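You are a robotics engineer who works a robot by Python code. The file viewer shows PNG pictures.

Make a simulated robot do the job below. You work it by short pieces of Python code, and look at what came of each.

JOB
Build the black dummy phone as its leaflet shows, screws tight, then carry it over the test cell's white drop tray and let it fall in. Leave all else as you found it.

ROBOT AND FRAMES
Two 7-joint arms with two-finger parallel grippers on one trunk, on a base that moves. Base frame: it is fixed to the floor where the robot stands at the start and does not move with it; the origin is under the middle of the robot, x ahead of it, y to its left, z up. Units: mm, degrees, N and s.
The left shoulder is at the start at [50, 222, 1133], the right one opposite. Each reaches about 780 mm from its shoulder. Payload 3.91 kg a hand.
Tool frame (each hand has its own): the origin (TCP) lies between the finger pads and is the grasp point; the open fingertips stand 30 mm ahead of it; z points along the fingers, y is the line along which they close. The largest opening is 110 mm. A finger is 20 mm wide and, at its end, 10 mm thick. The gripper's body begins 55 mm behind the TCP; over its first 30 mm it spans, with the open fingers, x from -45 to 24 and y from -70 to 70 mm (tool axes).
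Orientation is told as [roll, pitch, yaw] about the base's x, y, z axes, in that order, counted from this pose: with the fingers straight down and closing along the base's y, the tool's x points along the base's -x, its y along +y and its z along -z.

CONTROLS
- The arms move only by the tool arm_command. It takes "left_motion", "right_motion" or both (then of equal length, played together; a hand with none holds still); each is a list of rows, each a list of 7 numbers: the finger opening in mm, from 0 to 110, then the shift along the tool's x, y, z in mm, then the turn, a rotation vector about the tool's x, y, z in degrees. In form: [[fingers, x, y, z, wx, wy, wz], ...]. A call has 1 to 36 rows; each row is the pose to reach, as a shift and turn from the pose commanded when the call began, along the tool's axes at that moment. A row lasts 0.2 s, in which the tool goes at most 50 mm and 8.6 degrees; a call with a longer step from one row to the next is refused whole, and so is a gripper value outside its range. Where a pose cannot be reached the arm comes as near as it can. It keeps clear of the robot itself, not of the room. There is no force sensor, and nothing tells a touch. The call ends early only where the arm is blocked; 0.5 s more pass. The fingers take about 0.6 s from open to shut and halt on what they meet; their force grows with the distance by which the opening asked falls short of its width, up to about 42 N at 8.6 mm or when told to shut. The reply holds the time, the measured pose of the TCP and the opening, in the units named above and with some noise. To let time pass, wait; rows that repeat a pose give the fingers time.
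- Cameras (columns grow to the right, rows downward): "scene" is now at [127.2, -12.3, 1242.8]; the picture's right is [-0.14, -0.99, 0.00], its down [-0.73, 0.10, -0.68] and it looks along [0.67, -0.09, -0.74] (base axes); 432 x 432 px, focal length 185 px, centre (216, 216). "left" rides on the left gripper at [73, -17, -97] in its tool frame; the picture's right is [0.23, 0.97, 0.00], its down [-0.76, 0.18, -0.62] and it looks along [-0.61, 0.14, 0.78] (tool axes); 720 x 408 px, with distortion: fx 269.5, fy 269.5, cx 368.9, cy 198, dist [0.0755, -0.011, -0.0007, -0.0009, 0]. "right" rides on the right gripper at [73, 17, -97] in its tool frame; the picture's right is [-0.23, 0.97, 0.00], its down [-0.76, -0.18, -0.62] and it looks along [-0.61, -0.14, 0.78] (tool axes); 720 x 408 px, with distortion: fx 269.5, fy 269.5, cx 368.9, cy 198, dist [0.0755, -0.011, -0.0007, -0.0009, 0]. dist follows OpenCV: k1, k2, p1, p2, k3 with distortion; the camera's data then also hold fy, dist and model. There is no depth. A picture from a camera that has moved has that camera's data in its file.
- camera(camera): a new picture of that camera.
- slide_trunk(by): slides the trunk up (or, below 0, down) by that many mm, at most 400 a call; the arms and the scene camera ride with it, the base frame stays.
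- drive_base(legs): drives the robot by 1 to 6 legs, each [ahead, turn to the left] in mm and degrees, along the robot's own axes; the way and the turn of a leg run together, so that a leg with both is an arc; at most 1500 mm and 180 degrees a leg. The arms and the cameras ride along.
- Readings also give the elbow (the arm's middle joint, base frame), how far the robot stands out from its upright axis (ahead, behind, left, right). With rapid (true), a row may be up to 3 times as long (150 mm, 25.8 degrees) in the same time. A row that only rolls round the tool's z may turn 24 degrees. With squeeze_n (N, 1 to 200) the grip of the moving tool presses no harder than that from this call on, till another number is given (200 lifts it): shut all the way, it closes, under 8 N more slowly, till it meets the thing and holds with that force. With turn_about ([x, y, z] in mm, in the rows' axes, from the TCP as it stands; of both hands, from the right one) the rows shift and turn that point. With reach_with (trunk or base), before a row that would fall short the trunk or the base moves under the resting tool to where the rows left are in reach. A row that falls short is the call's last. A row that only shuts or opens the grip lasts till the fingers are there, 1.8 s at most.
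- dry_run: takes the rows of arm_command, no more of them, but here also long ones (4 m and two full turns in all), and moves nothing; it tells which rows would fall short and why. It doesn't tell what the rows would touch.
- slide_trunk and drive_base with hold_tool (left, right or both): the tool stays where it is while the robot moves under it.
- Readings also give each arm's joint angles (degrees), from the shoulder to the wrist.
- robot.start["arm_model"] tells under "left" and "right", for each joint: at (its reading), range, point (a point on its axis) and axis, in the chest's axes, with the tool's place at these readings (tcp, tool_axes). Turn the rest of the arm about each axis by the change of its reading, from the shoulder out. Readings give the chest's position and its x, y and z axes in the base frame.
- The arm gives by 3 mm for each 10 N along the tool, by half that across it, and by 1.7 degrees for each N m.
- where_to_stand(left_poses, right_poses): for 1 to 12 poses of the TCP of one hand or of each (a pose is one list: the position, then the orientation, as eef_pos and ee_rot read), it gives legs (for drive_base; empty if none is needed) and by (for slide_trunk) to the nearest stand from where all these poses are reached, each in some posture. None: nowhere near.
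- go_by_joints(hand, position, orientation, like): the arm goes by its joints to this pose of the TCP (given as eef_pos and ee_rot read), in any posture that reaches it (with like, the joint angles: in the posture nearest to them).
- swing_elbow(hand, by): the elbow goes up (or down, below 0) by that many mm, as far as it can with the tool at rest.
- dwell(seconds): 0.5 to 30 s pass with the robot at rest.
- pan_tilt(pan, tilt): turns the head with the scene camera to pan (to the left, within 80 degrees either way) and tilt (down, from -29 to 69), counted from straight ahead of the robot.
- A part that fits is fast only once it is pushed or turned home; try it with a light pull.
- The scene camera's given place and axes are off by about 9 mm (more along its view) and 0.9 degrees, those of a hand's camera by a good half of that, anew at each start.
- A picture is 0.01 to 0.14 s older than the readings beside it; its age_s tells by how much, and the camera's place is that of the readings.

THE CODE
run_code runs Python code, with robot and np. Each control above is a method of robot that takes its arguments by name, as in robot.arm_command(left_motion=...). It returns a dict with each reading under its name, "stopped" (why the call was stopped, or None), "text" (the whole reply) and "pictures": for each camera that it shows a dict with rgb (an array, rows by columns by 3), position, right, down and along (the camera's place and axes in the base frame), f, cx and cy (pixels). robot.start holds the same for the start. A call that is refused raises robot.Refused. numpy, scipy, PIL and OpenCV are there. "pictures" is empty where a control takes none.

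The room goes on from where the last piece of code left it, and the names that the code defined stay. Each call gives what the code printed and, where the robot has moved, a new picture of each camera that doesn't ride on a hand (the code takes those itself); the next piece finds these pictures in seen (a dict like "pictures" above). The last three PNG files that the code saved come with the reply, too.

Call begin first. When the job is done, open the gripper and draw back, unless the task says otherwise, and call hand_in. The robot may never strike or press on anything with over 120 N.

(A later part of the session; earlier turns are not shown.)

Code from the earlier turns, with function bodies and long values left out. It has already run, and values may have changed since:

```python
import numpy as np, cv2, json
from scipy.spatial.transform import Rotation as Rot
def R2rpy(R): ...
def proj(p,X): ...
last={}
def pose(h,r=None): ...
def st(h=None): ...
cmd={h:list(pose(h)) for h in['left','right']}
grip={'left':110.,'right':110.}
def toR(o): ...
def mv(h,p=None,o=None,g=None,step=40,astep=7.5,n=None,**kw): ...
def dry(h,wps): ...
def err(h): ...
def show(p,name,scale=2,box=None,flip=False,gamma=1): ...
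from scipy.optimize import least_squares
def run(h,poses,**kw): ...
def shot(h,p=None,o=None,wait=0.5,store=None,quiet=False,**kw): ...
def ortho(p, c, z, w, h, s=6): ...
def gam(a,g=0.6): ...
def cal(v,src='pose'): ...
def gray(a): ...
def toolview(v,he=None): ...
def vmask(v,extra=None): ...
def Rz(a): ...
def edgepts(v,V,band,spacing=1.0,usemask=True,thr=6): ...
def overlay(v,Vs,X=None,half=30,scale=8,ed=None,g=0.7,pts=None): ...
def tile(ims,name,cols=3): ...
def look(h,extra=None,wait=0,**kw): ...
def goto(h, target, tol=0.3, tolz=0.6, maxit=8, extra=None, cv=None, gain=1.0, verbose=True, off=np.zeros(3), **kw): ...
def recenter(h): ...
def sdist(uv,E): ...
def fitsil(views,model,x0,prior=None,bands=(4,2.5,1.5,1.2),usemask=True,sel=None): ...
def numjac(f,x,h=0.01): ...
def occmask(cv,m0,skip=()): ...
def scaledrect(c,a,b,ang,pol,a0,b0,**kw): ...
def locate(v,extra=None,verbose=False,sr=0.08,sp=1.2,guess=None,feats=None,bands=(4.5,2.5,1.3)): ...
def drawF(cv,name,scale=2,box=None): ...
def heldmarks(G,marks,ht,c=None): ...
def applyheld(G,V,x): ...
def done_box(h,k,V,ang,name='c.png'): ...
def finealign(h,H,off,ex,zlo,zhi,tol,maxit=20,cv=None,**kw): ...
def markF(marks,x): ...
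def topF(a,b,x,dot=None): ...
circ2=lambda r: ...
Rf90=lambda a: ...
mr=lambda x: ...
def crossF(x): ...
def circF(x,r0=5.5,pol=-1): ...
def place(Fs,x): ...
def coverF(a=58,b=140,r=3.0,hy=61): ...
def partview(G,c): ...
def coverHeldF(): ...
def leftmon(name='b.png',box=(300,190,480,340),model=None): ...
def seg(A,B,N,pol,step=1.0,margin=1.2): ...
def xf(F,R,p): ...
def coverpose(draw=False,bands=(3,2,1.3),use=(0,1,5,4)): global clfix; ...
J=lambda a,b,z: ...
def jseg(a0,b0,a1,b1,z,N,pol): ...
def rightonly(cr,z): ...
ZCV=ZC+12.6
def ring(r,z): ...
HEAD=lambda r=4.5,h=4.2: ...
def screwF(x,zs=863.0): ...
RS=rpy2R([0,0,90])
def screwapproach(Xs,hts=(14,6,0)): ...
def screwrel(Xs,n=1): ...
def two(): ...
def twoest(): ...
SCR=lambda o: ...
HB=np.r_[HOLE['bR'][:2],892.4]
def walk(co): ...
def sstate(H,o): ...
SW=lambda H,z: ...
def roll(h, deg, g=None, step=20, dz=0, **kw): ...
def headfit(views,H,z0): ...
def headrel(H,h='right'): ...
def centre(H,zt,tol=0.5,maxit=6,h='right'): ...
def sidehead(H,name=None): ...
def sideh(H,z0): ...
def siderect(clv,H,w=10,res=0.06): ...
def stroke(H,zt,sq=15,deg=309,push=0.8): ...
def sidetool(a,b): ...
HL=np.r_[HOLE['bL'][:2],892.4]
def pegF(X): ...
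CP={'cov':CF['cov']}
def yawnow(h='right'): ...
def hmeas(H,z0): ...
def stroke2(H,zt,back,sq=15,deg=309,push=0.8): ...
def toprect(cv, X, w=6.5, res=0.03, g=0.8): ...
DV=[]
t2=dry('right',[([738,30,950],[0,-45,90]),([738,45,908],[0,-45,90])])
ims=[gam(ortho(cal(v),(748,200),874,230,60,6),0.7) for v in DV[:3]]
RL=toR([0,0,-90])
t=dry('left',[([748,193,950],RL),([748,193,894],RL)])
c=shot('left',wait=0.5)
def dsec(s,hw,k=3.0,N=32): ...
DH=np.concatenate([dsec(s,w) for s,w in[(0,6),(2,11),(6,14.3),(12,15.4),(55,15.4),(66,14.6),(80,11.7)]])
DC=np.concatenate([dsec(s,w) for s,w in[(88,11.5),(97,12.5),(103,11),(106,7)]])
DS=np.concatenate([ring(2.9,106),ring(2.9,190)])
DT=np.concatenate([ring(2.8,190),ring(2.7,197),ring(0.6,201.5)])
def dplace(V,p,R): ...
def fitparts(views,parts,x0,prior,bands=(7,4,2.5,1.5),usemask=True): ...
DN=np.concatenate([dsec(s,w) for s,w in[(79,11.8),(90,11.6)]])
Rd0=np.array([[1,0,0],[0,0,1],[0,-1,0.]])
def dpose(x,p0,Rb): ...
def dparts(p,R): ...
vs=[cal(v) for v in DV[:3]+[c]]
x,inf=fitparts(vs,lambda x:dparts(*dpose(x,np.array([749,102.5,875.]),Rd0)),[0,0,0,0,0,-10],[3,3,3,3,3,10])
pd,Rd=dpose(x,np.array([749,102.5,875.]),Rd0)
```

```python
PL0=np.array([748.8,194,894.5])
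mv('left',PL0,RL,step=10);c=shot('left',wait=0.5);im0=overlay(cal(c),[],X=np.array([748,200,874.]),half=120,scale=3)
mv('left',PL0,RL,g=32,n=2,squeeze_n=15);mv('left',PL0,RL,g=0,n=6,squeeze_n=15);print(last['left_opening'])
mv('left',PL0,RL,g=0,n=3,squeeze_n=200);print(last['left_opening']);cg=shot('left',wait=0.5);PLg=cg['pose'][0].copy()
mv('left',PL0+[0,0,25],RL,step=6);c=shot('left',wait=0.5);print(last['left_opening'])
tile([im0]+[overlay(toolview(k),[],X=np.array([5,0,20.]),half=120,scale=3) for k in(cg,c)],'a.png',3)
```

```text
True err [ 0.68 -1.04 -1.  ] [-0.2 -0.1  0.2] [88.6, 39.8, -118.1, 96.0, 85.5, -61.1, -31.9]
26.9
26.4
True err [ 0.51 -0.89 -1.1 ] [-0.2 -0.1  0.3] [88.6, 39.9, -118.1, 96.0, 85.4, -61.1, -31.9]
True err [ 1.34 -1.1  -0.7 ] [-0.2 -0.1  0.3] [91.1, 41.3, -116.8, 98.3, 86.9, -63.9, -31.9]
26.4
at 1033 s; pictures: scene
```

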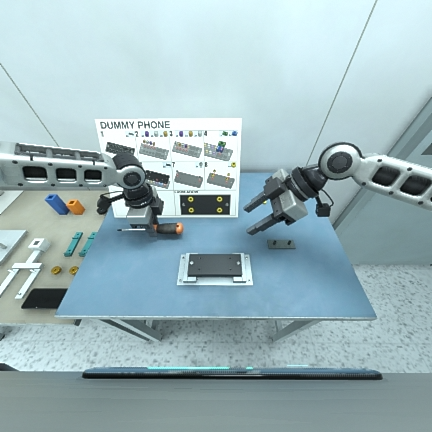

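View /workdir/runs/start0/a.png

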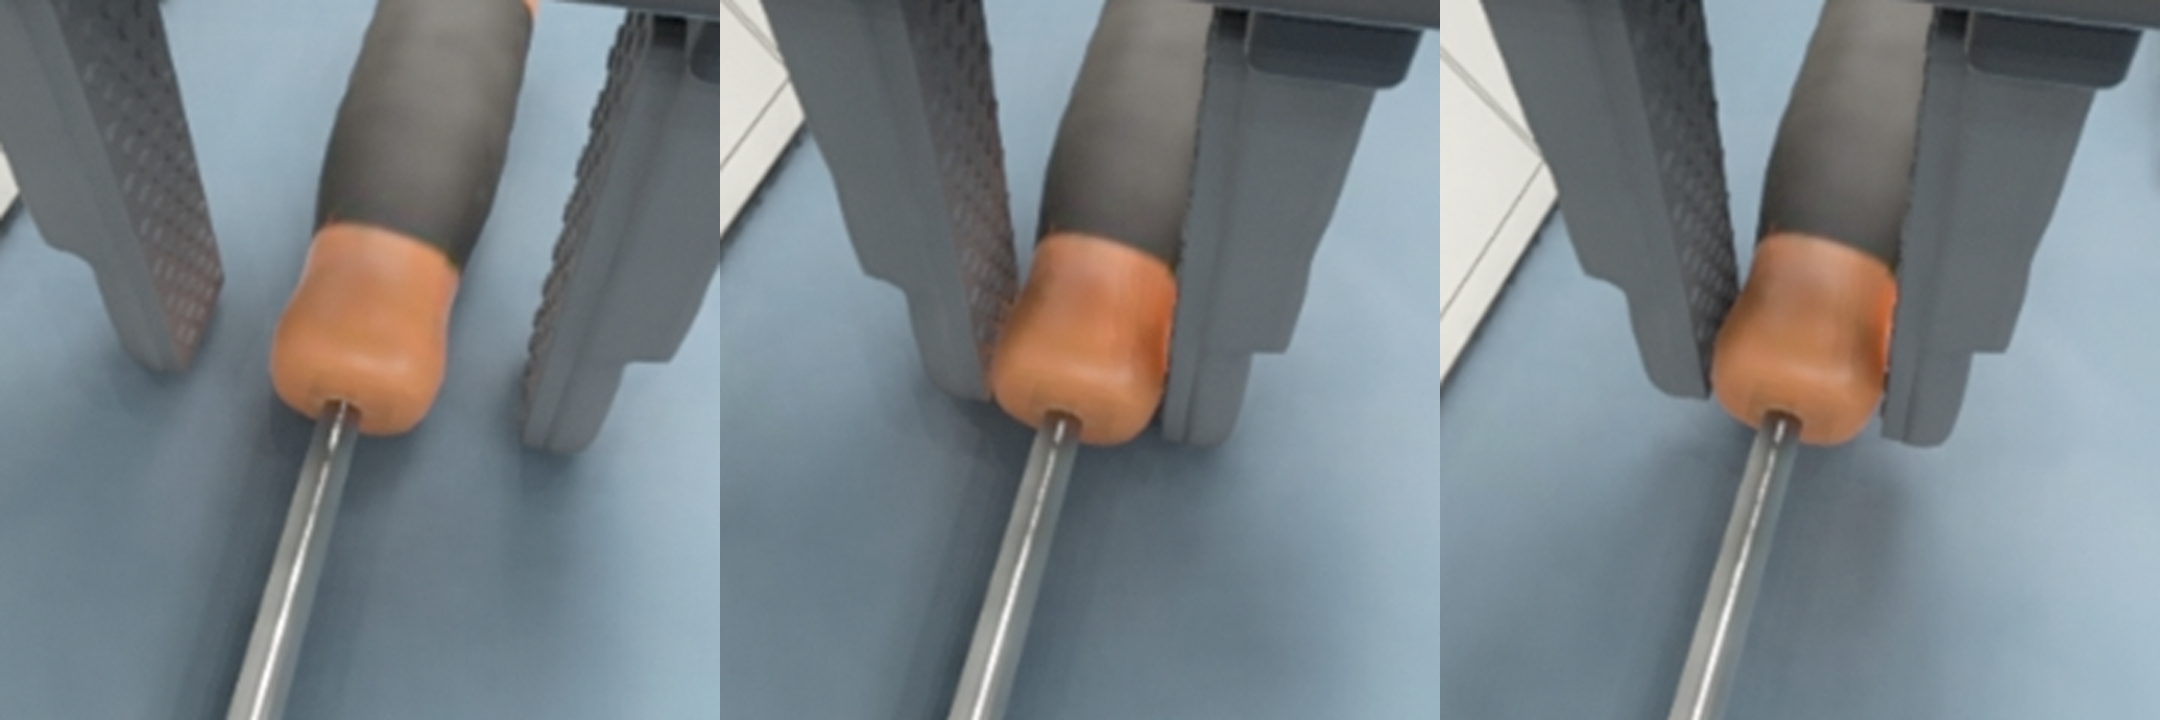

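```python
t=dry('left',[([715,190,985],RL),([715,160,985],[0,0,-5])]);print(t);assert 'every row' in t
mv('left',[715,190,985],RL,step=25);mv('left',[715,160,985],[0,0,-5])
mv('right',[705,10,1000],[0,-40,90],g=110)
a=shot('left',wait=0.5);b=shot('right',wait=0);DL=[(a,b)]
show(b,'a.png',2,flip=True,gamma=0.7)
p,R=a['pose']
def planerect(v,p,ax,ay,xr,yr,res,step=10,g=0.7):
    U,Z=np.meshgrid(np.arange(*xr,res),np.arange(*yr,res))
    X=p+U[...,None]*ax+Z[...,None]*ay;q=proj(v,X.reshape(-1,3)).reshape(U.shape+(2,)).astype(np.float32)
    im=gam(cv2.remap(v['rgb'],q[...,0],q[...,1],cv2.INTER_CUBIC),g).copy()
    for uu in range(int(np.ceil(xr[0]/step))*step,int(xr[1]),step):
        for zz in range(int(np.ceil(yr[0]/step))*step,int(yr[1]),step):
            cv2.drawMarker(im,(int(round((uu-xr[0])/res)),int(round((zz-yr[0])/res))),(255,0,0) if uu and zz else (0,255,0),cv2.MARKER_CROSS,5,1)
    return im
tile([planerect(cal(b),p,R[:,0],R[:,2],(-100,120),(-10,50),0.16)],'b.png',1)
```

```text
every row is in reach
True err [ 1.04 -1.43 -0.6 ] [-0.32 -0.17 -0.  ] [97.9, 41.5, -113.2, 109.8, 89.4, -70.9, 62.6]
True err [0.15 0.23 0.8 ] [-0.1   0.15 -0.17] [64.8, 33.9, -78.1, 106.9, 84.8, -56.4, -24.2]
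at 1038 s; pictures: scene, a.png, b.png
```

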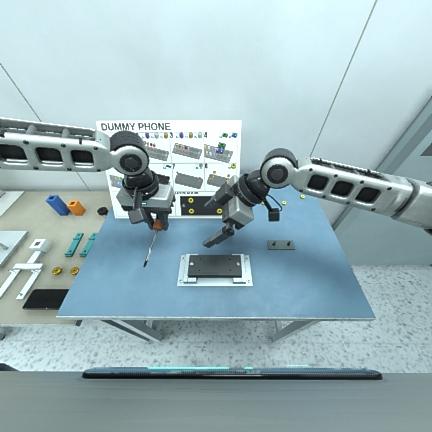

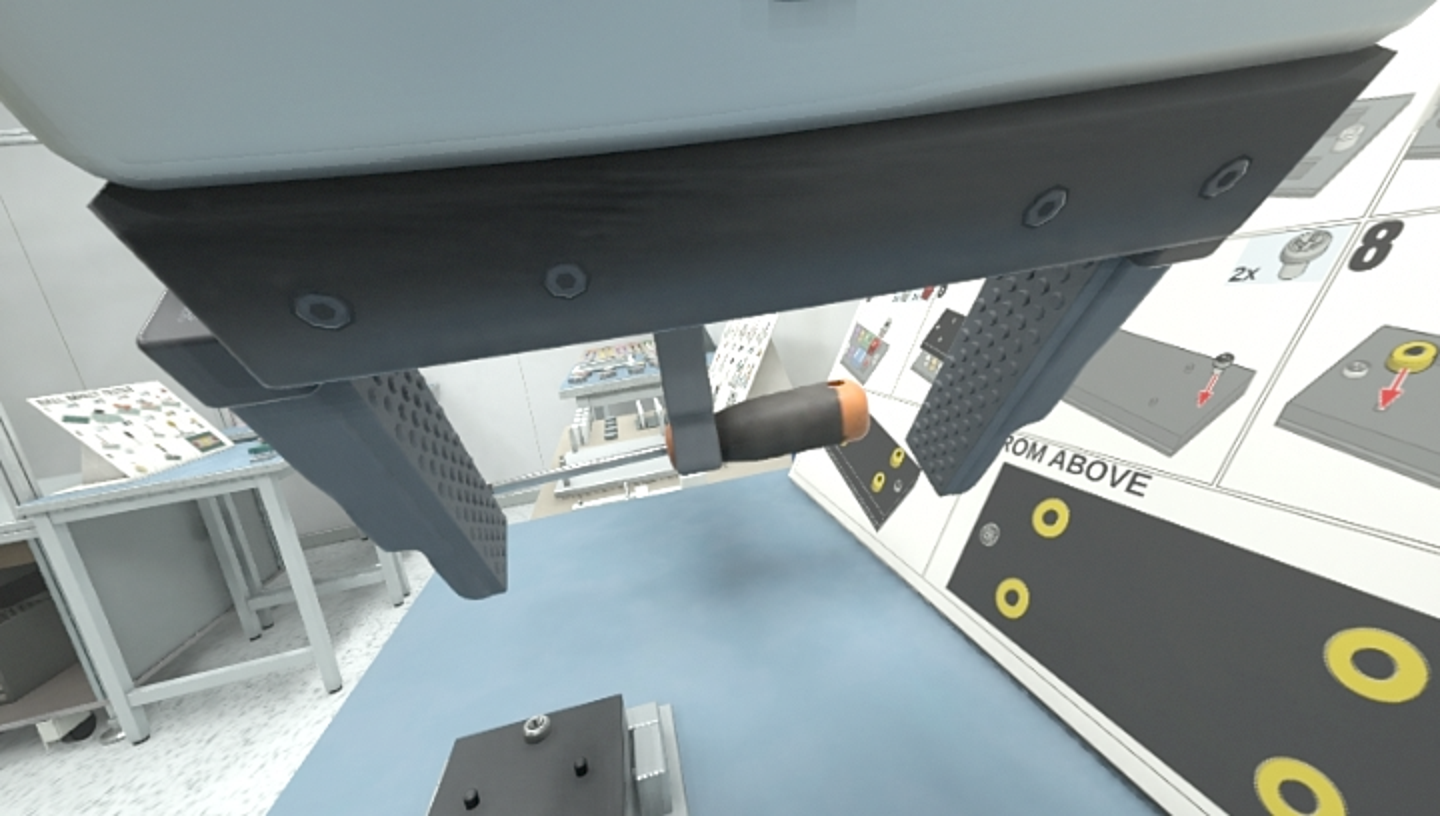

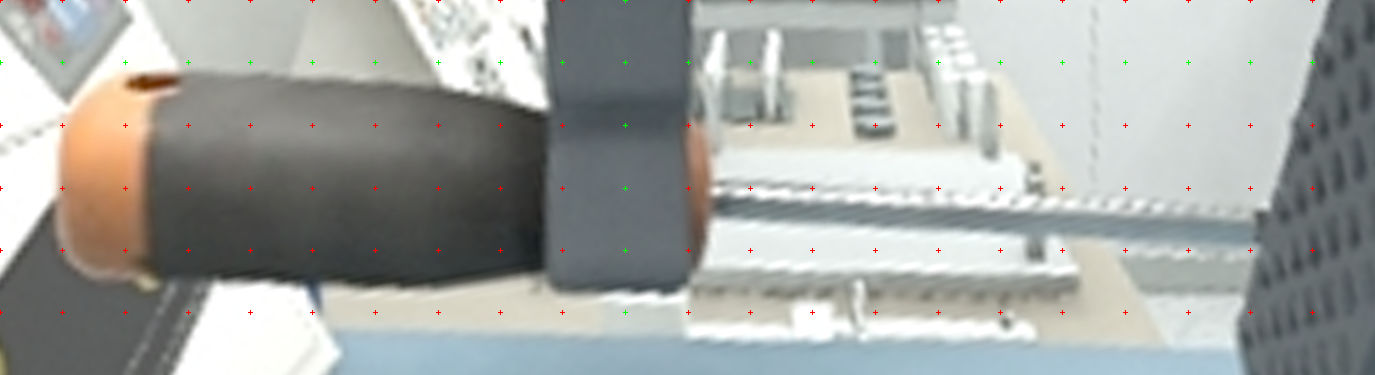

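```python
bl=np.array([-90.5,0,17.5]);al=np.array([np.cos(np.radians(2.6)),0,np.sin(np.radians(2.6))])
tile([planerect(toolview(a),bl,al,np.array([0,1.,0]),(-10,210),(-25,25),0.16)],'b.png',1)
RLh=toR([0,-42,-90]);PLh=np.array([715,175,1015.])
def handpose(PLh,RLh,bl,al,depth=30):
    B=PLh+RLh@bl;A=RLh@al;y=-RLh[:,1];y=y-A*(A@y);y/=np.linalg.norm(y);return B+A*depth,np.c_[np.cross(y,A),y,A]
pr,Rr=handpose(PLh,RLh,bl,al);print(pr,R2rpy(Rr),'tip',PLh+RLh@(bl+200*al))
print(dry('left',[([715,190,1000],RL),(PLh,RLh)]))
print(dry('right',[(pr-Rr[:,2]*90,Rr),(pr,Rr)]))
```

```text
[ 715.    117.4  1041.49] [ -0.  -45.4  90. ] tip [715.   238.44 922.12]
every row is in reach
every row is in reach
at 1038 s; pictures: scene, b.png
```

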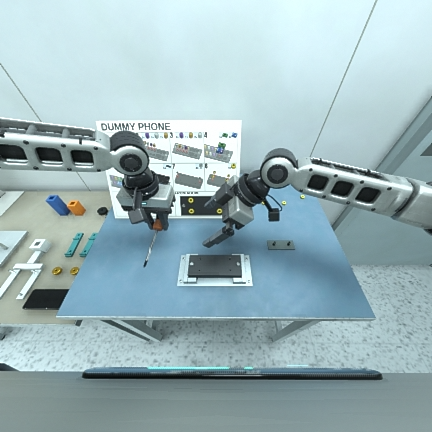

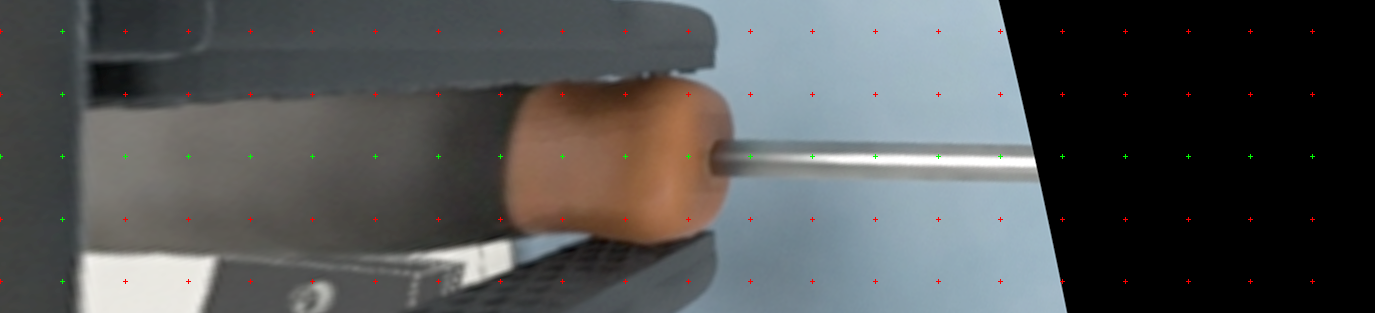

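```python
bl=np.array([-90.5,-1.3,17.5]);al=np.array([1,0.016,0.045]);al/=np.linalg.norm(al)
mv('right',[712,-30,1080],[0,-45,90],g=60)
mv('left',[715,195,1000],RL);mv('left',PLh,RLh);a=shot('left',wait=0.5)
pr,Rr=handpose(*a['pose'],bl,al);print(pr,R2rpy(Rr))
mv('right',pr-Rr[:,2]*80,Rr);recenter('right');mv('right',pr-Rr[:,2]*72,Rr);b=shot('right',wait=0.5)
B=pr-Rr[:,2]*30
tile([overlay(cal(b),dparts(B,Rr),X=B+Rr[:,2]*60,half=110,scale=4.5)],'a.png',1)
```

```text
True err [ 0.2  -1.33 -1.9 ] [ 0.   -0.07  0.07] [83.7, 65.1, -99.4, 107.8, 120.8, -51.0, -63.6]
[ 714.42  116.07 1039.6 ] [ -1.02 -45.42  90.14]
right recenter [ 1.24  0.15 -1.54] [-0.32  0.08  0.04]
True err [-0.51 -1.03  0.28] [-0.32  0.08  0.04] [72.6, 25.9, -72.9, 105.3, 88.2, -59.0, -16.5]
at 1050 s; pictures: scene, a.png
```

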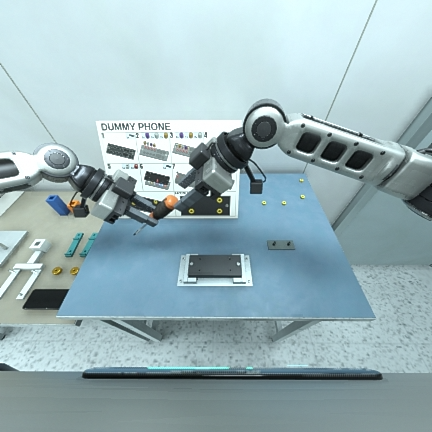

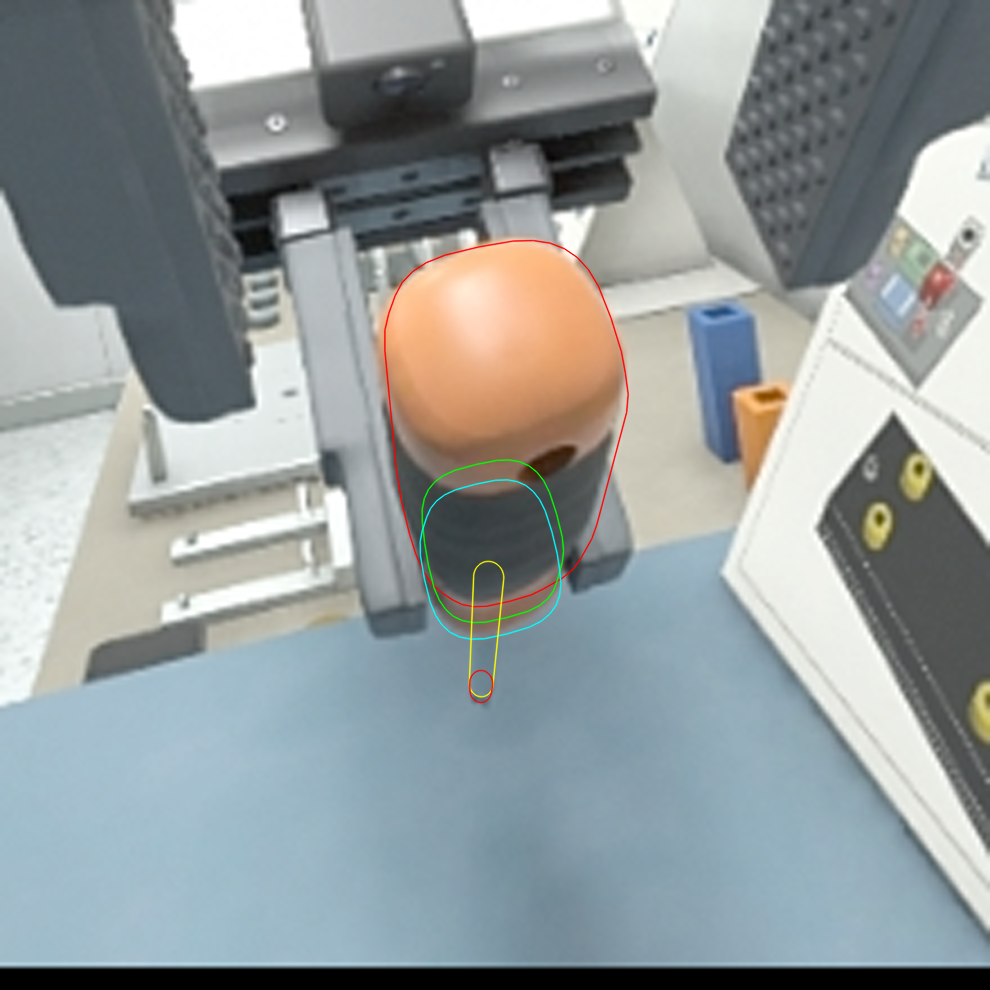

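```python
vb=cal(b);vb['mask']=vmask(vb)
res=[]
for r0 in(-12,12):
    x,inf=fitsil([vb],lambda x:dplace(DH,B+Rr@[x[0],x[1],0],Rr@Rot.from_euler('z',x[2],degrees=True).as_matrix()),[0,0,r0],prior=[2,2,15],bands=(3,2,1.3));print(x,inf['inl'],inf['n'],inf['med']);res.append((inf['inl'],x))
x=max(res,key=lambda r:r[0])[1]
Rr2=Rr@Rot.from_euler('z',x[2],degrees=True).as_matrix();pr2=pr+Rr@[x[0],x[1],0]
print(R2rpy(Rr2))
t=dry('right',[(pr2-Rr[:,2]*72,Rr2),(pr2,Rr2)]);print(t);assert 'every row' in t
mv('right',pr2-Rr[:,2]*72,Rr2,g=50);mv('right',pr2-Rr[:,2]*25,Rr2,step=20);b2=shot('right',wait=0.5)
tile([overlay(cal(b2),dparts(pr2-Rr[:,2]*30,Rr2),X=B+Rr[:,2]*40,half=110,scale=4.5)],'a.png',1)
```

```text
[-1.36  0.36 -9.89] 133 168 0.23600148250349662
[-1.3   0.38 -9.38] 139 172 0.2638426970027581
[-10.37 -44.49 103.35]
every row is in reach
True err [-0.31  1.19 -1.36] [-0.19  0.01  0.1 ] [71.2, 20.0, -77.6, 100.6, 83.7, -54.5, -24.7]
at 1053 s; pictures: scene, a.png
```

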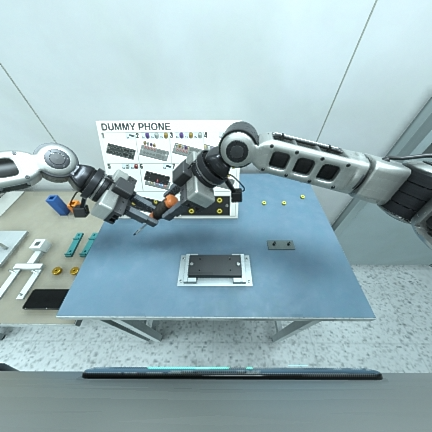

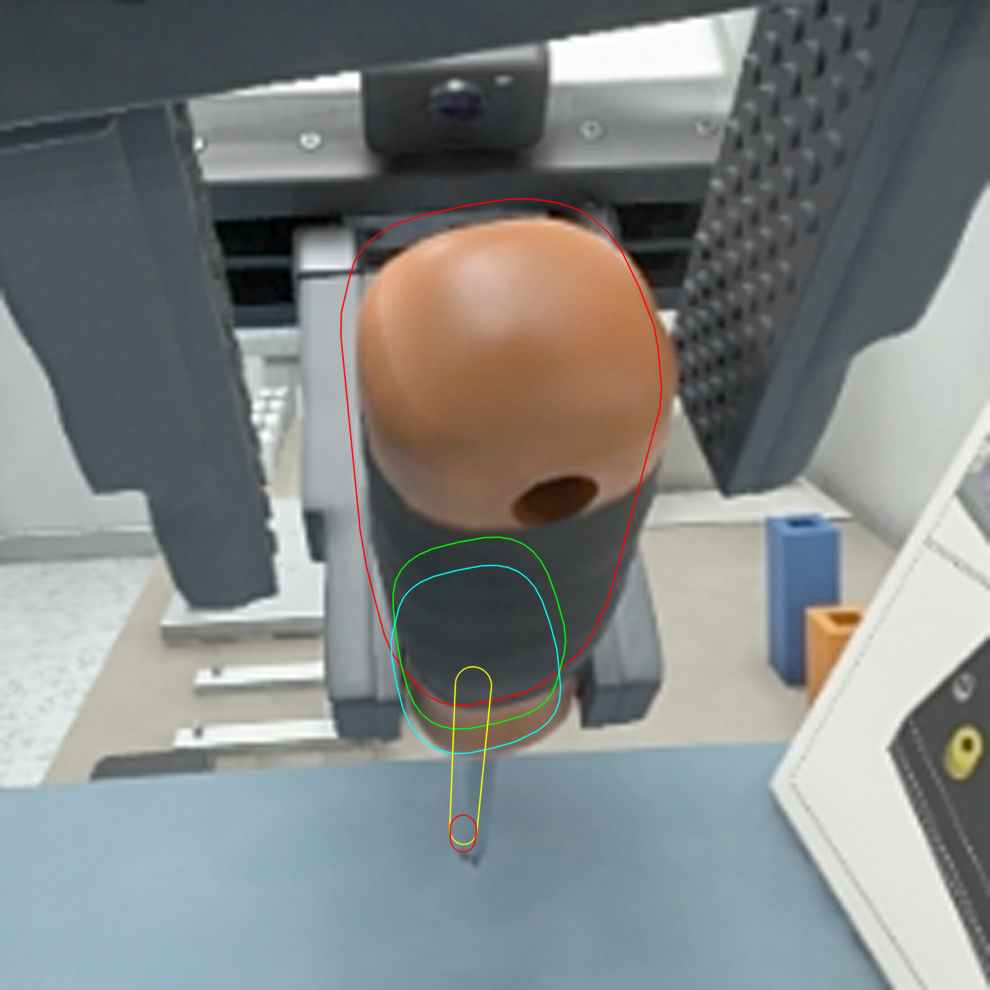

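```python
def hfit(b,s0):
    tv=toolview(b);tv['mask']=vmask(b)
    x,inf=fitsil([tv],lambda x:DH+[x[0],x[1],s0],[0,0],prior=[3,3],bands=(6,4,2,1.3));print('handle in tool',x,inf['inl'],inf['n']);return x
x=hfit(b2,-5)
mv('right',cmd['right'][0]+Rr2@[x[0],x[1],25],Rr2,step=10);b3=shot('right',wait=0.5);x=hfit(b3,-30)
if np.abs(x).max()>0.6:
    mv('right',cmd['right'][0]+Rr2@[x[0]*0.8,x[1]*0.8,0],Rr2);b3=shot('right',wait=0.5);x=hfit(b3,-30)
mv('right',g=36,n=2,squeeze_n=15);mv('right',g=0,n=6,squeeze_n=15);print(last['right_opening'])
mv('right',g=0,n=3,squeeze_n=200);print(last['right_opening'],last['left_opening'])
b4=shot('right',wait=0.5);HO=dict(L=[x.copy() for x in cmd['left']],R=[x.copy() for x in cmd['right']],Lm=pose('left'),Rm=pose('right'))
tile([overlay(toolview(k),dparts(np.array([0,0,-30.]),np.eye(3)),X=np.array([0,0,20.]),half=130,scale=2.7) for k in(b3,b4)],'a.png',2)
```

```text
handle in tool [ 1.15 -1.51] 133 211
True err [-0.45 -0.57 -1.91] [-0.19  0.01  0.1 ] [69.6, 16.9, -78.9, 96.9, 81.9, -52.9, -25.7]
handle in tool [-2.16  1.08] 149 199
True err [-0.37 -0.58 -1.11] [-0.18 -0.06  0.03] [69.7, 16.8, -79.0, 97.1, 81.7, -52.9, -25.3]
handle in tool [-0.61  0.42] 145 191
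31.8
31.3 26.4
True err [ 0.58 -0.    0.89] [-0.19  0.01  0.1 ] [69.7, 16.8, -78.9, 97.0, 81.9, -53.0, -25.3]
at 1059 s; pictures: scene, a.png
```

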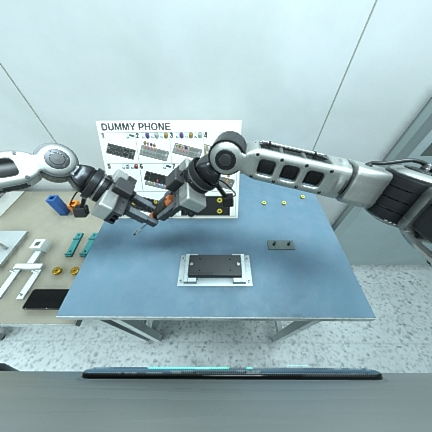

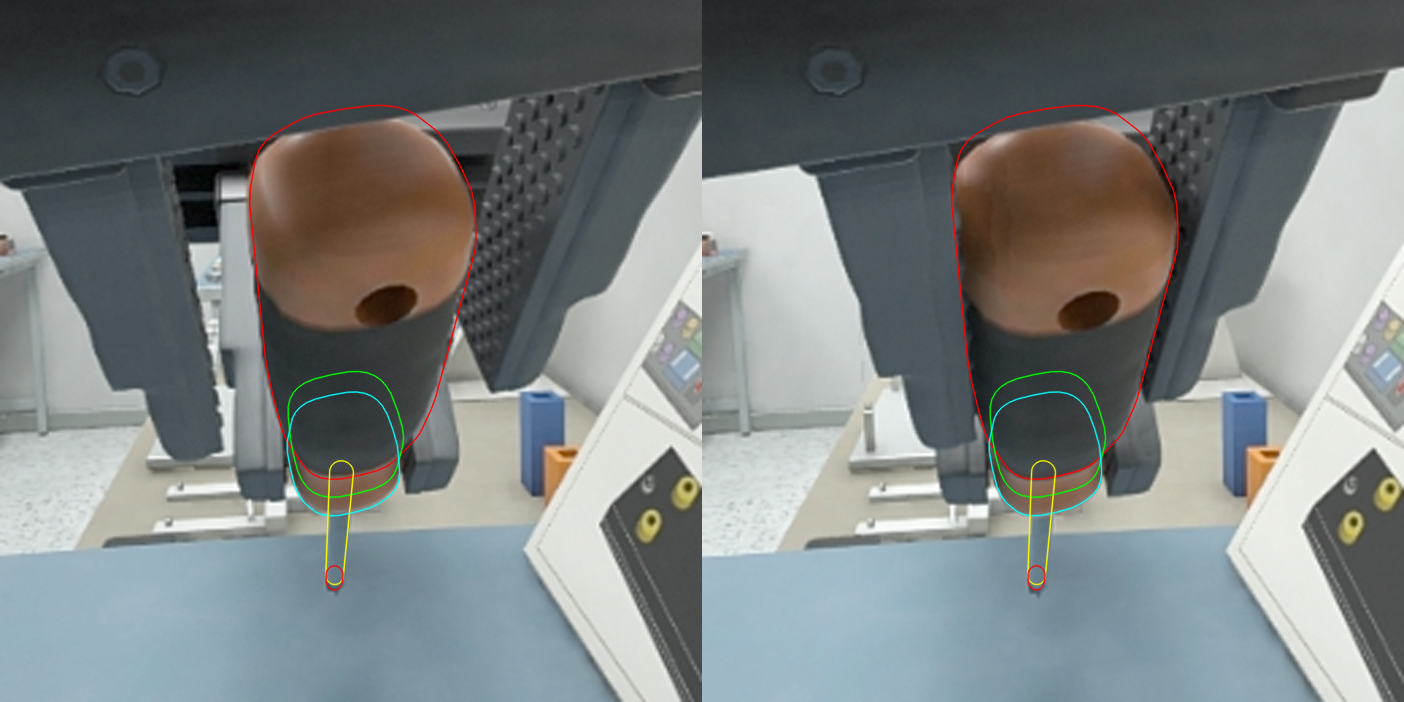

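```python
mv('left',g=33,n=2);mv('left',g=60,n=2)
mv('left',cmd['left'][0]-cmd['left'][1][:,2]*75,step=20);print(last['right_opening'])
t=dry('right',[([700,60,1115],RS)]);print(t);assert 'every row' in t
mv('right',[700,60,1115],RS,step=25,astep=5)
t=dry('left',[([690,140,950],[0,-38,-82])]);print(t);assert 'every row' in t
mv('left',[700,200,975],[0,-38,-82],g=110);mv('left',[690,140,950],[0,-38,-82])
a=shot('left',wait=0.5);b=shot('right',wait=0);show(a,'a.png',2,flip=True,gamma=0.7);show(b,'b.png',2,flip=True,gamma=0.7);st()
```

```text
31.3
every row is in reach
every row is in reach
True err [-1.12  0.28  0.8 ] [-0.28 -0.2  -0.08] [84.1, 61.3, -110.8, 116.1, 100.5, -35.0, -40.1]
True err [-0.25  0.51 -1.6 ] [-0.5 -0.2  0.1] [95.8, 2.9, -83.7, 87.1, 95.2, -97.3, -5.7]
left W [688.88 140.28 950.8 ] rpy [  0.2 -38.3 -82.2] open 110.0 q [84.1, 61.3, -110.8, 116.1, 100.5, -35.0, -40.1] elb [ 518.14  469.96 1211.9 ]
right W [ 699.75   60.51 1113.4 ] rpy [-0.2  0.5 90.1] open 31.3 q [95.8, 2.9, -83.7, 87.1, 95.2, -97.3, -5.7] elb [ 652.59 -218.79 1266.6 ]
t 1067.0 stopped None
at 1067 s; pictures: scene, a.png, b.png
```

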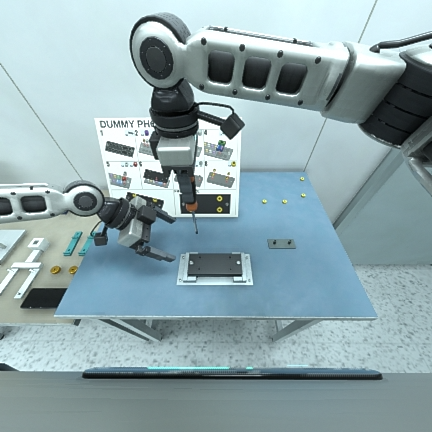

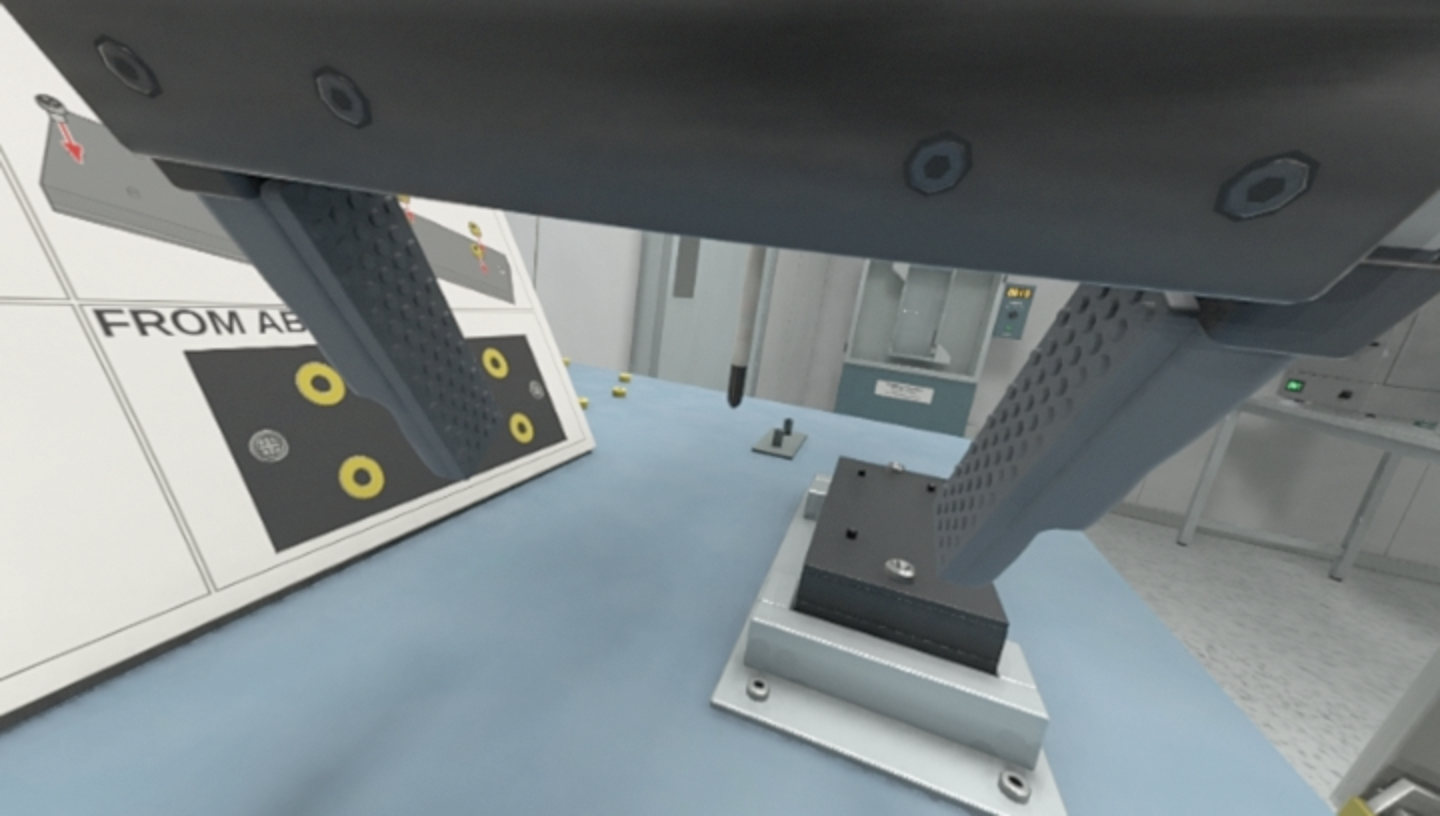

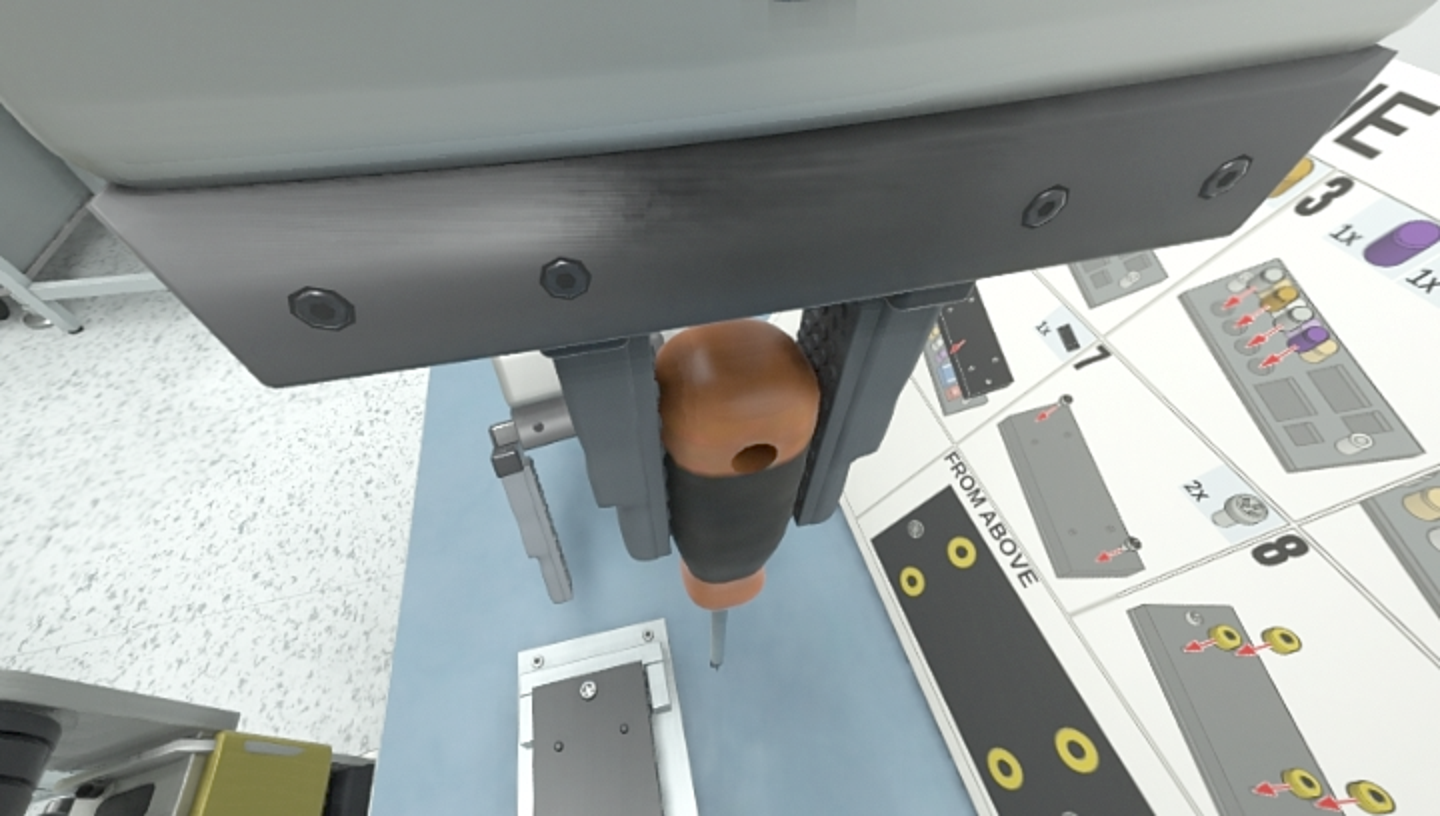

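```python
TV=[];ims=[]
mv('right',[700,75,1105],RS)
roll('right',-110)
for k in range(4):
    if k: roll('right',90)
    a=shot('left',wait=0.5,quiet=True);b=shot('right',wait=0,quiet=True);TV.append((a,b))
    p,R=b['pose'];v=cal(TV[0][0]);v=dict(v);v['rgb']=a['rgb'];d=v['position']-p;d[2]=0;d/=np.linalg.norm(d);u=np.cross([0,0,1],d)
    p0_=TV[0][1]['pose'][0]
    ims.append(planerect(v,p0_,u,np.array([0,0,-1.]),(-12,12),(130,182),0.07,step=5));print(R2rpy(R),p,'u',R.T@u,last['right_joint angles'])
tile(ims,'a.png',4)
```

```text
[   0.3   -0.2 -160.1] [ 698.97   74.34 1104.4 ] u [-0.99 -0.1   0.  ] [92.0, 0.1, -82.3, 84.7, 91.3, -98.3, -115.3]
[  0.1   0.4 110.1] [ 697.86   74.45 1104.5 ] u [-0.11  0.99  0.  ] [92.1, 0.2, -82.7, 85.1, 91.4, -97.8, -25.4]
[-0.2  0.3 20.2] [ 699.18   74.63 1105.5 ] u [0.99 0.11 0.  ] [92.9, 0.2, -83.4, 84.6, 92.4, -97.1, 64.2]
[  0.1  -0.6 -70.1] [ 698.41   73.27 1104.6 ] u [ 0.11 -0.99 -0.  ] [94.0, 0.4, -84.8, 85.2, 93.3, -96.0, 154.8]
at 1075 s; pictures: scene, a.png
```

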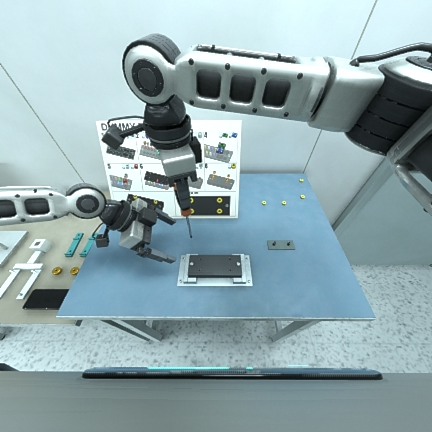

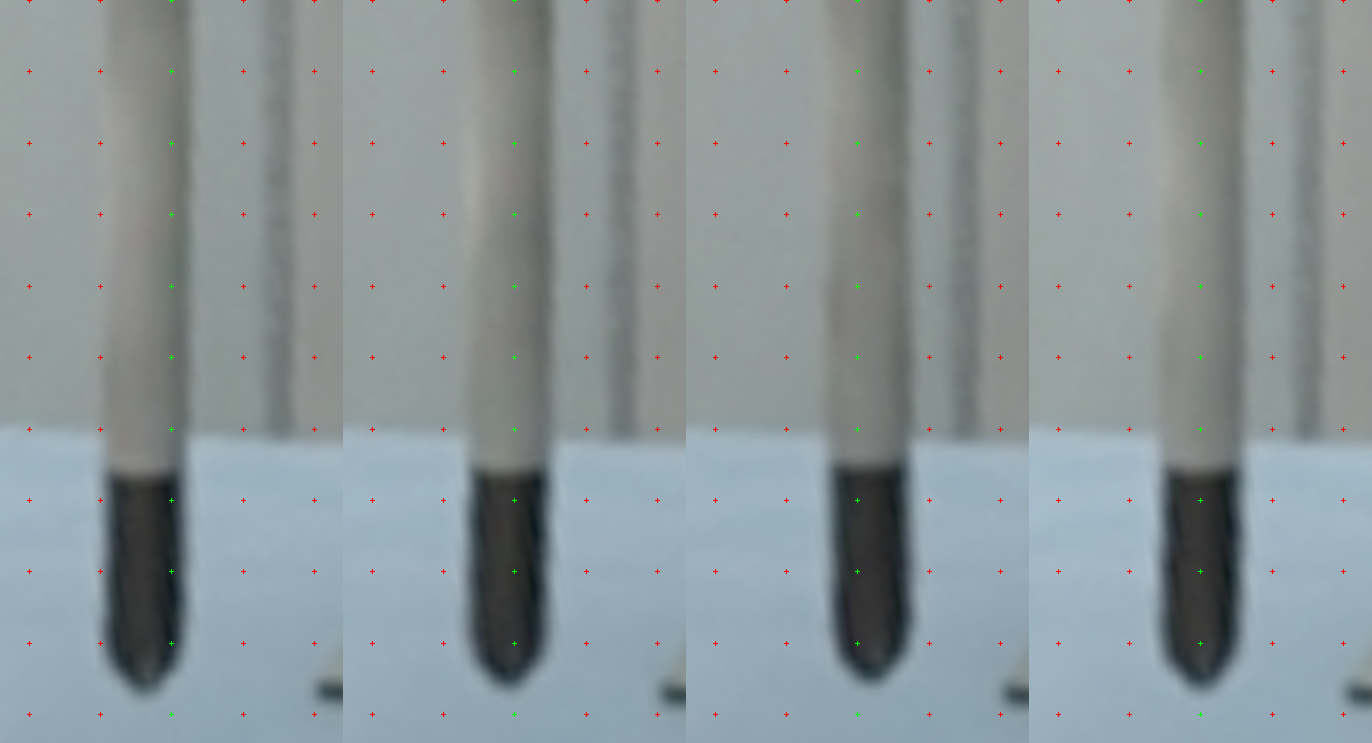

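```python
to=np.array([1.45,-0.25,178.3])
DTIP=np.concatenate([ring(2.6,-15.3),ring(2.65,-3.5),ring(1.9,-1.5),ring(0.7,0)])
DEX=[dsec(0,17)+[0,0,-30],np.concatenate([dsec(-30,17),dsec(50,17),dsec(78,14)]),np.concatenate([ring(3.6,70),ring(3.6,179)])+[1,0,0]]
ZH=ZCV+4.3
roll('right',-(17+180+35+70))   # to yaw 232
print(yawnow(),last['right_joint angles'])
RA=cmd['right'][1].copy()
HLt=np.r_[HL[:2],ZH];HBt=np.r_[HB[:2],ZH]
t=dry('right',[(HLt+[0,0,20]-RA@to,RA),(HLt-RA@to,RA)]);print(t);assert 'every row' in t
mv('left',[650,135,945],[0,-38,-82])
mv('right',HLt+[0,0,20]-RA@to,RA,step=20);mv('right',HLt+[0,0,8]-RA@to,RA,step=10)
cv=look('right',DEX,feats=CP,verbose=True,wait=0.5);p,Rt=cv['tool'];print('tip',p+Rt@to-HLt)
cl=shot('left',wait=0,quiet=True);clv=locate(cl,feats=CP,verbose=True)
tile([overlay(cv,[dplace(DTIP+to,p,Rt),HEAD()+np.r_[HL[:2],ZCV]],half=25,scale=14),overlay(clv,[dplace(DTIP+to,p,Rt),HEAD()+np.r_[HL[:2],ZCV]],half=35,scale=10)],'a.png',2)
```

```text
-127.99999999999997 [91.2, -0.1, -81.4, 84.8, 90.3, -99.0, -147.3]
every row is in reach
loc [ 635.29   71.36 1085.3 ] [   0.31   -0.2  -128.19] vs meas [ 0.39  0.5   0.5  -0.01 -0.01  0.01] n 65 61 med 0.07 sd [0.29 0.29 0.41] {'cov': 40, 'pLF': 12, 'pRF': 13}
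tip [-0.57  0.13  7.95]
loc [649.48 136.27 944.44] [  0.25 -38.12 -82.32] vs meas [-0.47  4.22 -0.26  0.18 -0.02 -0.09] n 266 236 med 0.07 sd [0.1  0.24 0.11] {'cov': 219, 'pLF': 13, 'pLN': 12, 'pRF': 10, 'pRN': 12}
at 1084 s; pictures: scene, a.png
```

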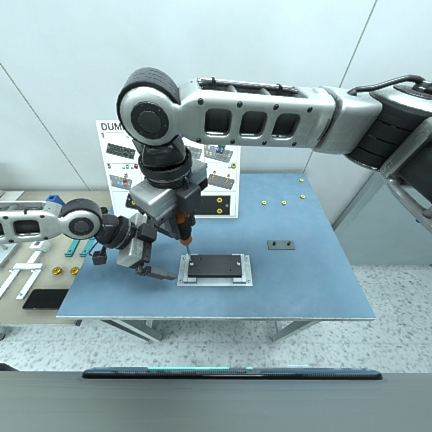

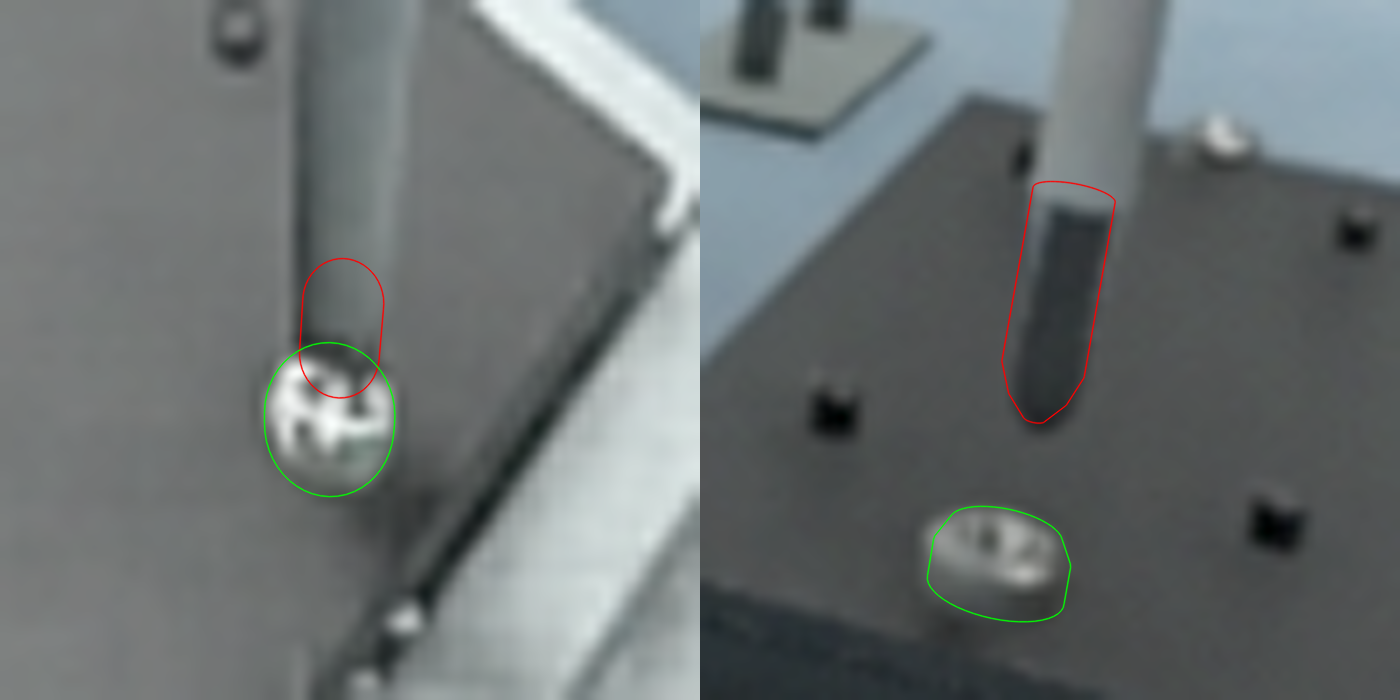

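```python
def sideD(clv0,H):
    c=shot('left',wait=0,quiet=True);v=dict(clv0);v['rgb']=c['rgb']
    for k in('g32','f32'): v.pop(k,None)
    d=v['position']-H;d[2]=0;d/=np.linalg.norm(d);u=np.cross([0,0,1],d)
    im=planerect(v,np.r_[H[:2],ZCV],u,np.array([0,0,-1.]),(-9,9),(-32,3),0.06,step=5)
    # black/silver boundary
    zs=np.arange(10,36,0.1);us=np.arange(-5,5.01,0.1)
    X=np.r_[H[:2],ZCV]+us[None,:,None]*u+zs[:,None,None]*np.array([0,0,1.]);q=proj(v,X.reshape(-1,3)).reshape(len(zs),len(us),2).astype(np.float32)
    g=cv2.remap(gray(v['rgb']),q[...,0],q[...,1],cv2.INTER_CUBIC);pr_=g[:,40:61].mean(1);dg=pr_[10:]-pr_[:-10];zb_=zs[5+dg.argmax()]
    row=g[(zs>zb_+1.5)&(zs<zb_+4)].mean(0);w=np.clip(row-(np.r_[row[:5],row[-5:]].mean()+row[40:61].mean())/2,0,None)>0
    uc=us[w].mean() if w.any() else np.nan
    return im,zb_,uc
cv,e=goto('right',HLt+[0.5,0,1.5],tol=0.5,tolz=0.9,extra=DEX,off=to,maxit=4,feats=CP)
im,zb_,uc=sideD(clv,HLt);print('band z',zb_,'u',uc);ims=[im];zref=zb_-cmd['right'][0][2]
for k in range(8):
    mv('right',cmd['right'][0]+[0,0,-1.2]);im,zb_,uc=sideD(clv,HLt);over=zb_-cmd['right'][0][2]-zref;print('band z %.1f u %.1f over %.1f'%(zb_,uc,over),pose('right')[0]);ims.append(im)
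    if over>2: break
tile(ims[:1]+ims[-4:],'a.png',5)
```

```text
it 0 e [ 1.09 -0.13 -6.43] inl 61 65
  it 1 e [-0.53  0.01 -0.81] inl 60 63
  it 2 e [-0.49 -0.04  0.54] inl 57 63
band z 19.099999999999966 u -0.5000000000000161
band z 18.2 u -0.6 over 0.3 [ 634.97   69.27 1076.  ]
band z 18.2 u -0.6 over 1.5 [ 634.97   69.27 1076.  ]
band z 17.6 u -0.7 over 2.1 [ 636.93   69.17 1075.  ]
at 1086 s; pictures: scene, a.png
```

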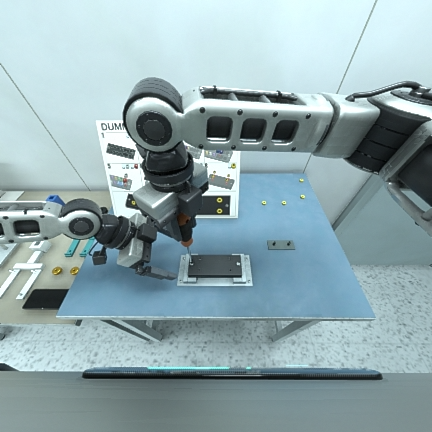

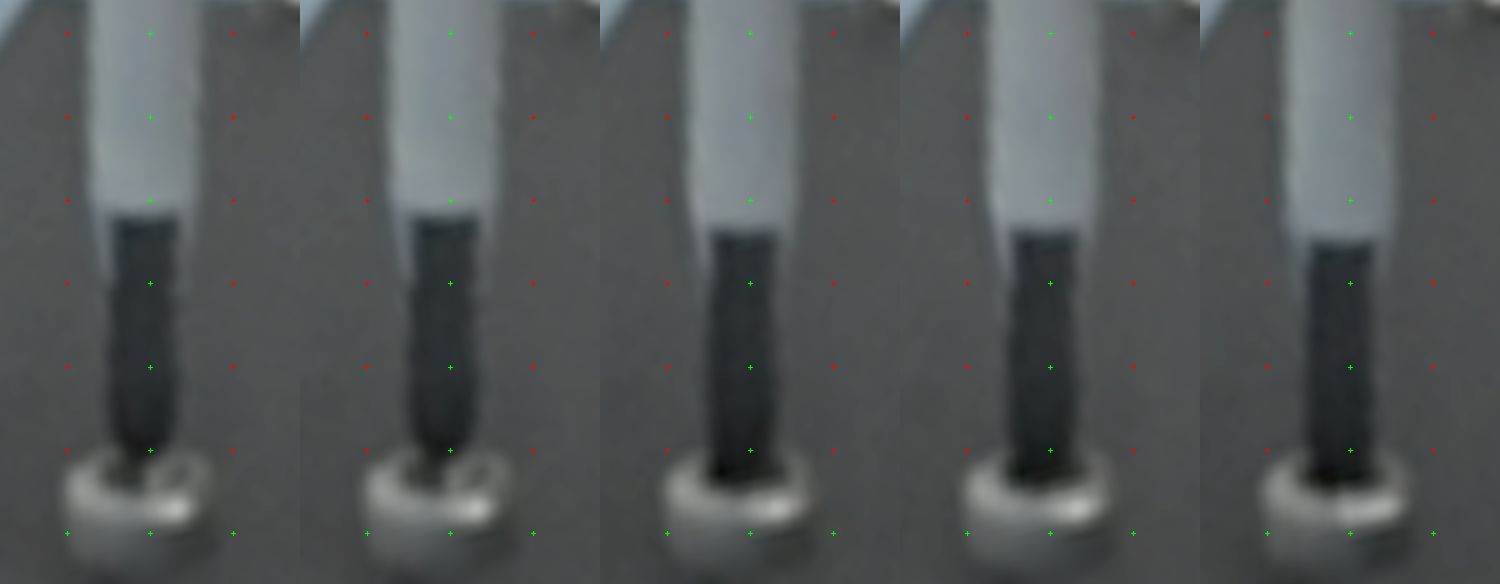

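```python
def turnD(deg,step=7.5,dz=0):
    n=int(np.ceil(abs(deg)/step));p,R=cmd['right'];tp=p+R@to;ps=[]
    for i in range(n):
        Rn=R@Rot.from_euler('z',deg*(i+1)/n,degrees=True).as_matrix();ps.append((tp-Rn@to+[0,0,dz*(i+1)/n],Rn,grip['right']))
    return run('right',ps)
def drep(tag=''):
    im,zb_,uc=sideD(clv,HLt if SIDE=='L' else HBt);over=zb_-cmd['right'][0][2]-zref;e,er=err('right')
    print(tag,'yaw %.0f band z %.1f u %.1f over %.1f'%(yawnow()%360,zb_,uc,over),'err',e,er,'open',last['right_opening']);DI.append(im[250:]);return zb_,over
SIDE='L';DI=[]
mv('right',cmd['right'][0]+[0,0,-1.2]);drep()
for k in range(7):
    turnD(15);drep()
tile(DI,'a.png',4)
```

```text
yaw 232 band z 16.6 u -0.7 over 2.3 err [-1.88 -1.01  2.05] [ 0.08 -0.06 -0.1 ] open 31.3
 yaw 217 band z 16.6 u -0.6 over 2.3 err [-1.66 -1.27  2.05] [0.08 0.06 0.1 ] open 31.3
 yaw 202 band z 15.6 u -0.7 over 1.3 err [-0.37 -0.1   1.25] [-0.32 -0.02  0.2 ] open 31.3
 yaw 187 band z 15.6 u -0.5 over 1.3 err [-0.51 -0.78  1.25] [0.09 0.11 0.5 ] open 31.3
 yaw 172 band z 15.4 u -0.7 over 1.1 err [-0.79 -0.    0.55] [-0.01 -0.1   0.9 ] open 31.3
 yaw 157 band z 15.5 u -1.5 over 1.2 err [-1.91  0.49  1.95] [ 0.02 -0.22  2.7 ] open 33.1
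 yaw 142 band z 15.6 u -1.4 over 1.3 err [-0.64 -0.19  0.05] [0.34 0.12 1.4 ] open 33.1
 yaw 127 band z 15.7 u -1.4 over 1.4 err [-1.   -0.13 -0.05] [ 0.06 -0.08  2.1 ] open 32.8
at 1093 s; pictures: scene, a.png
```

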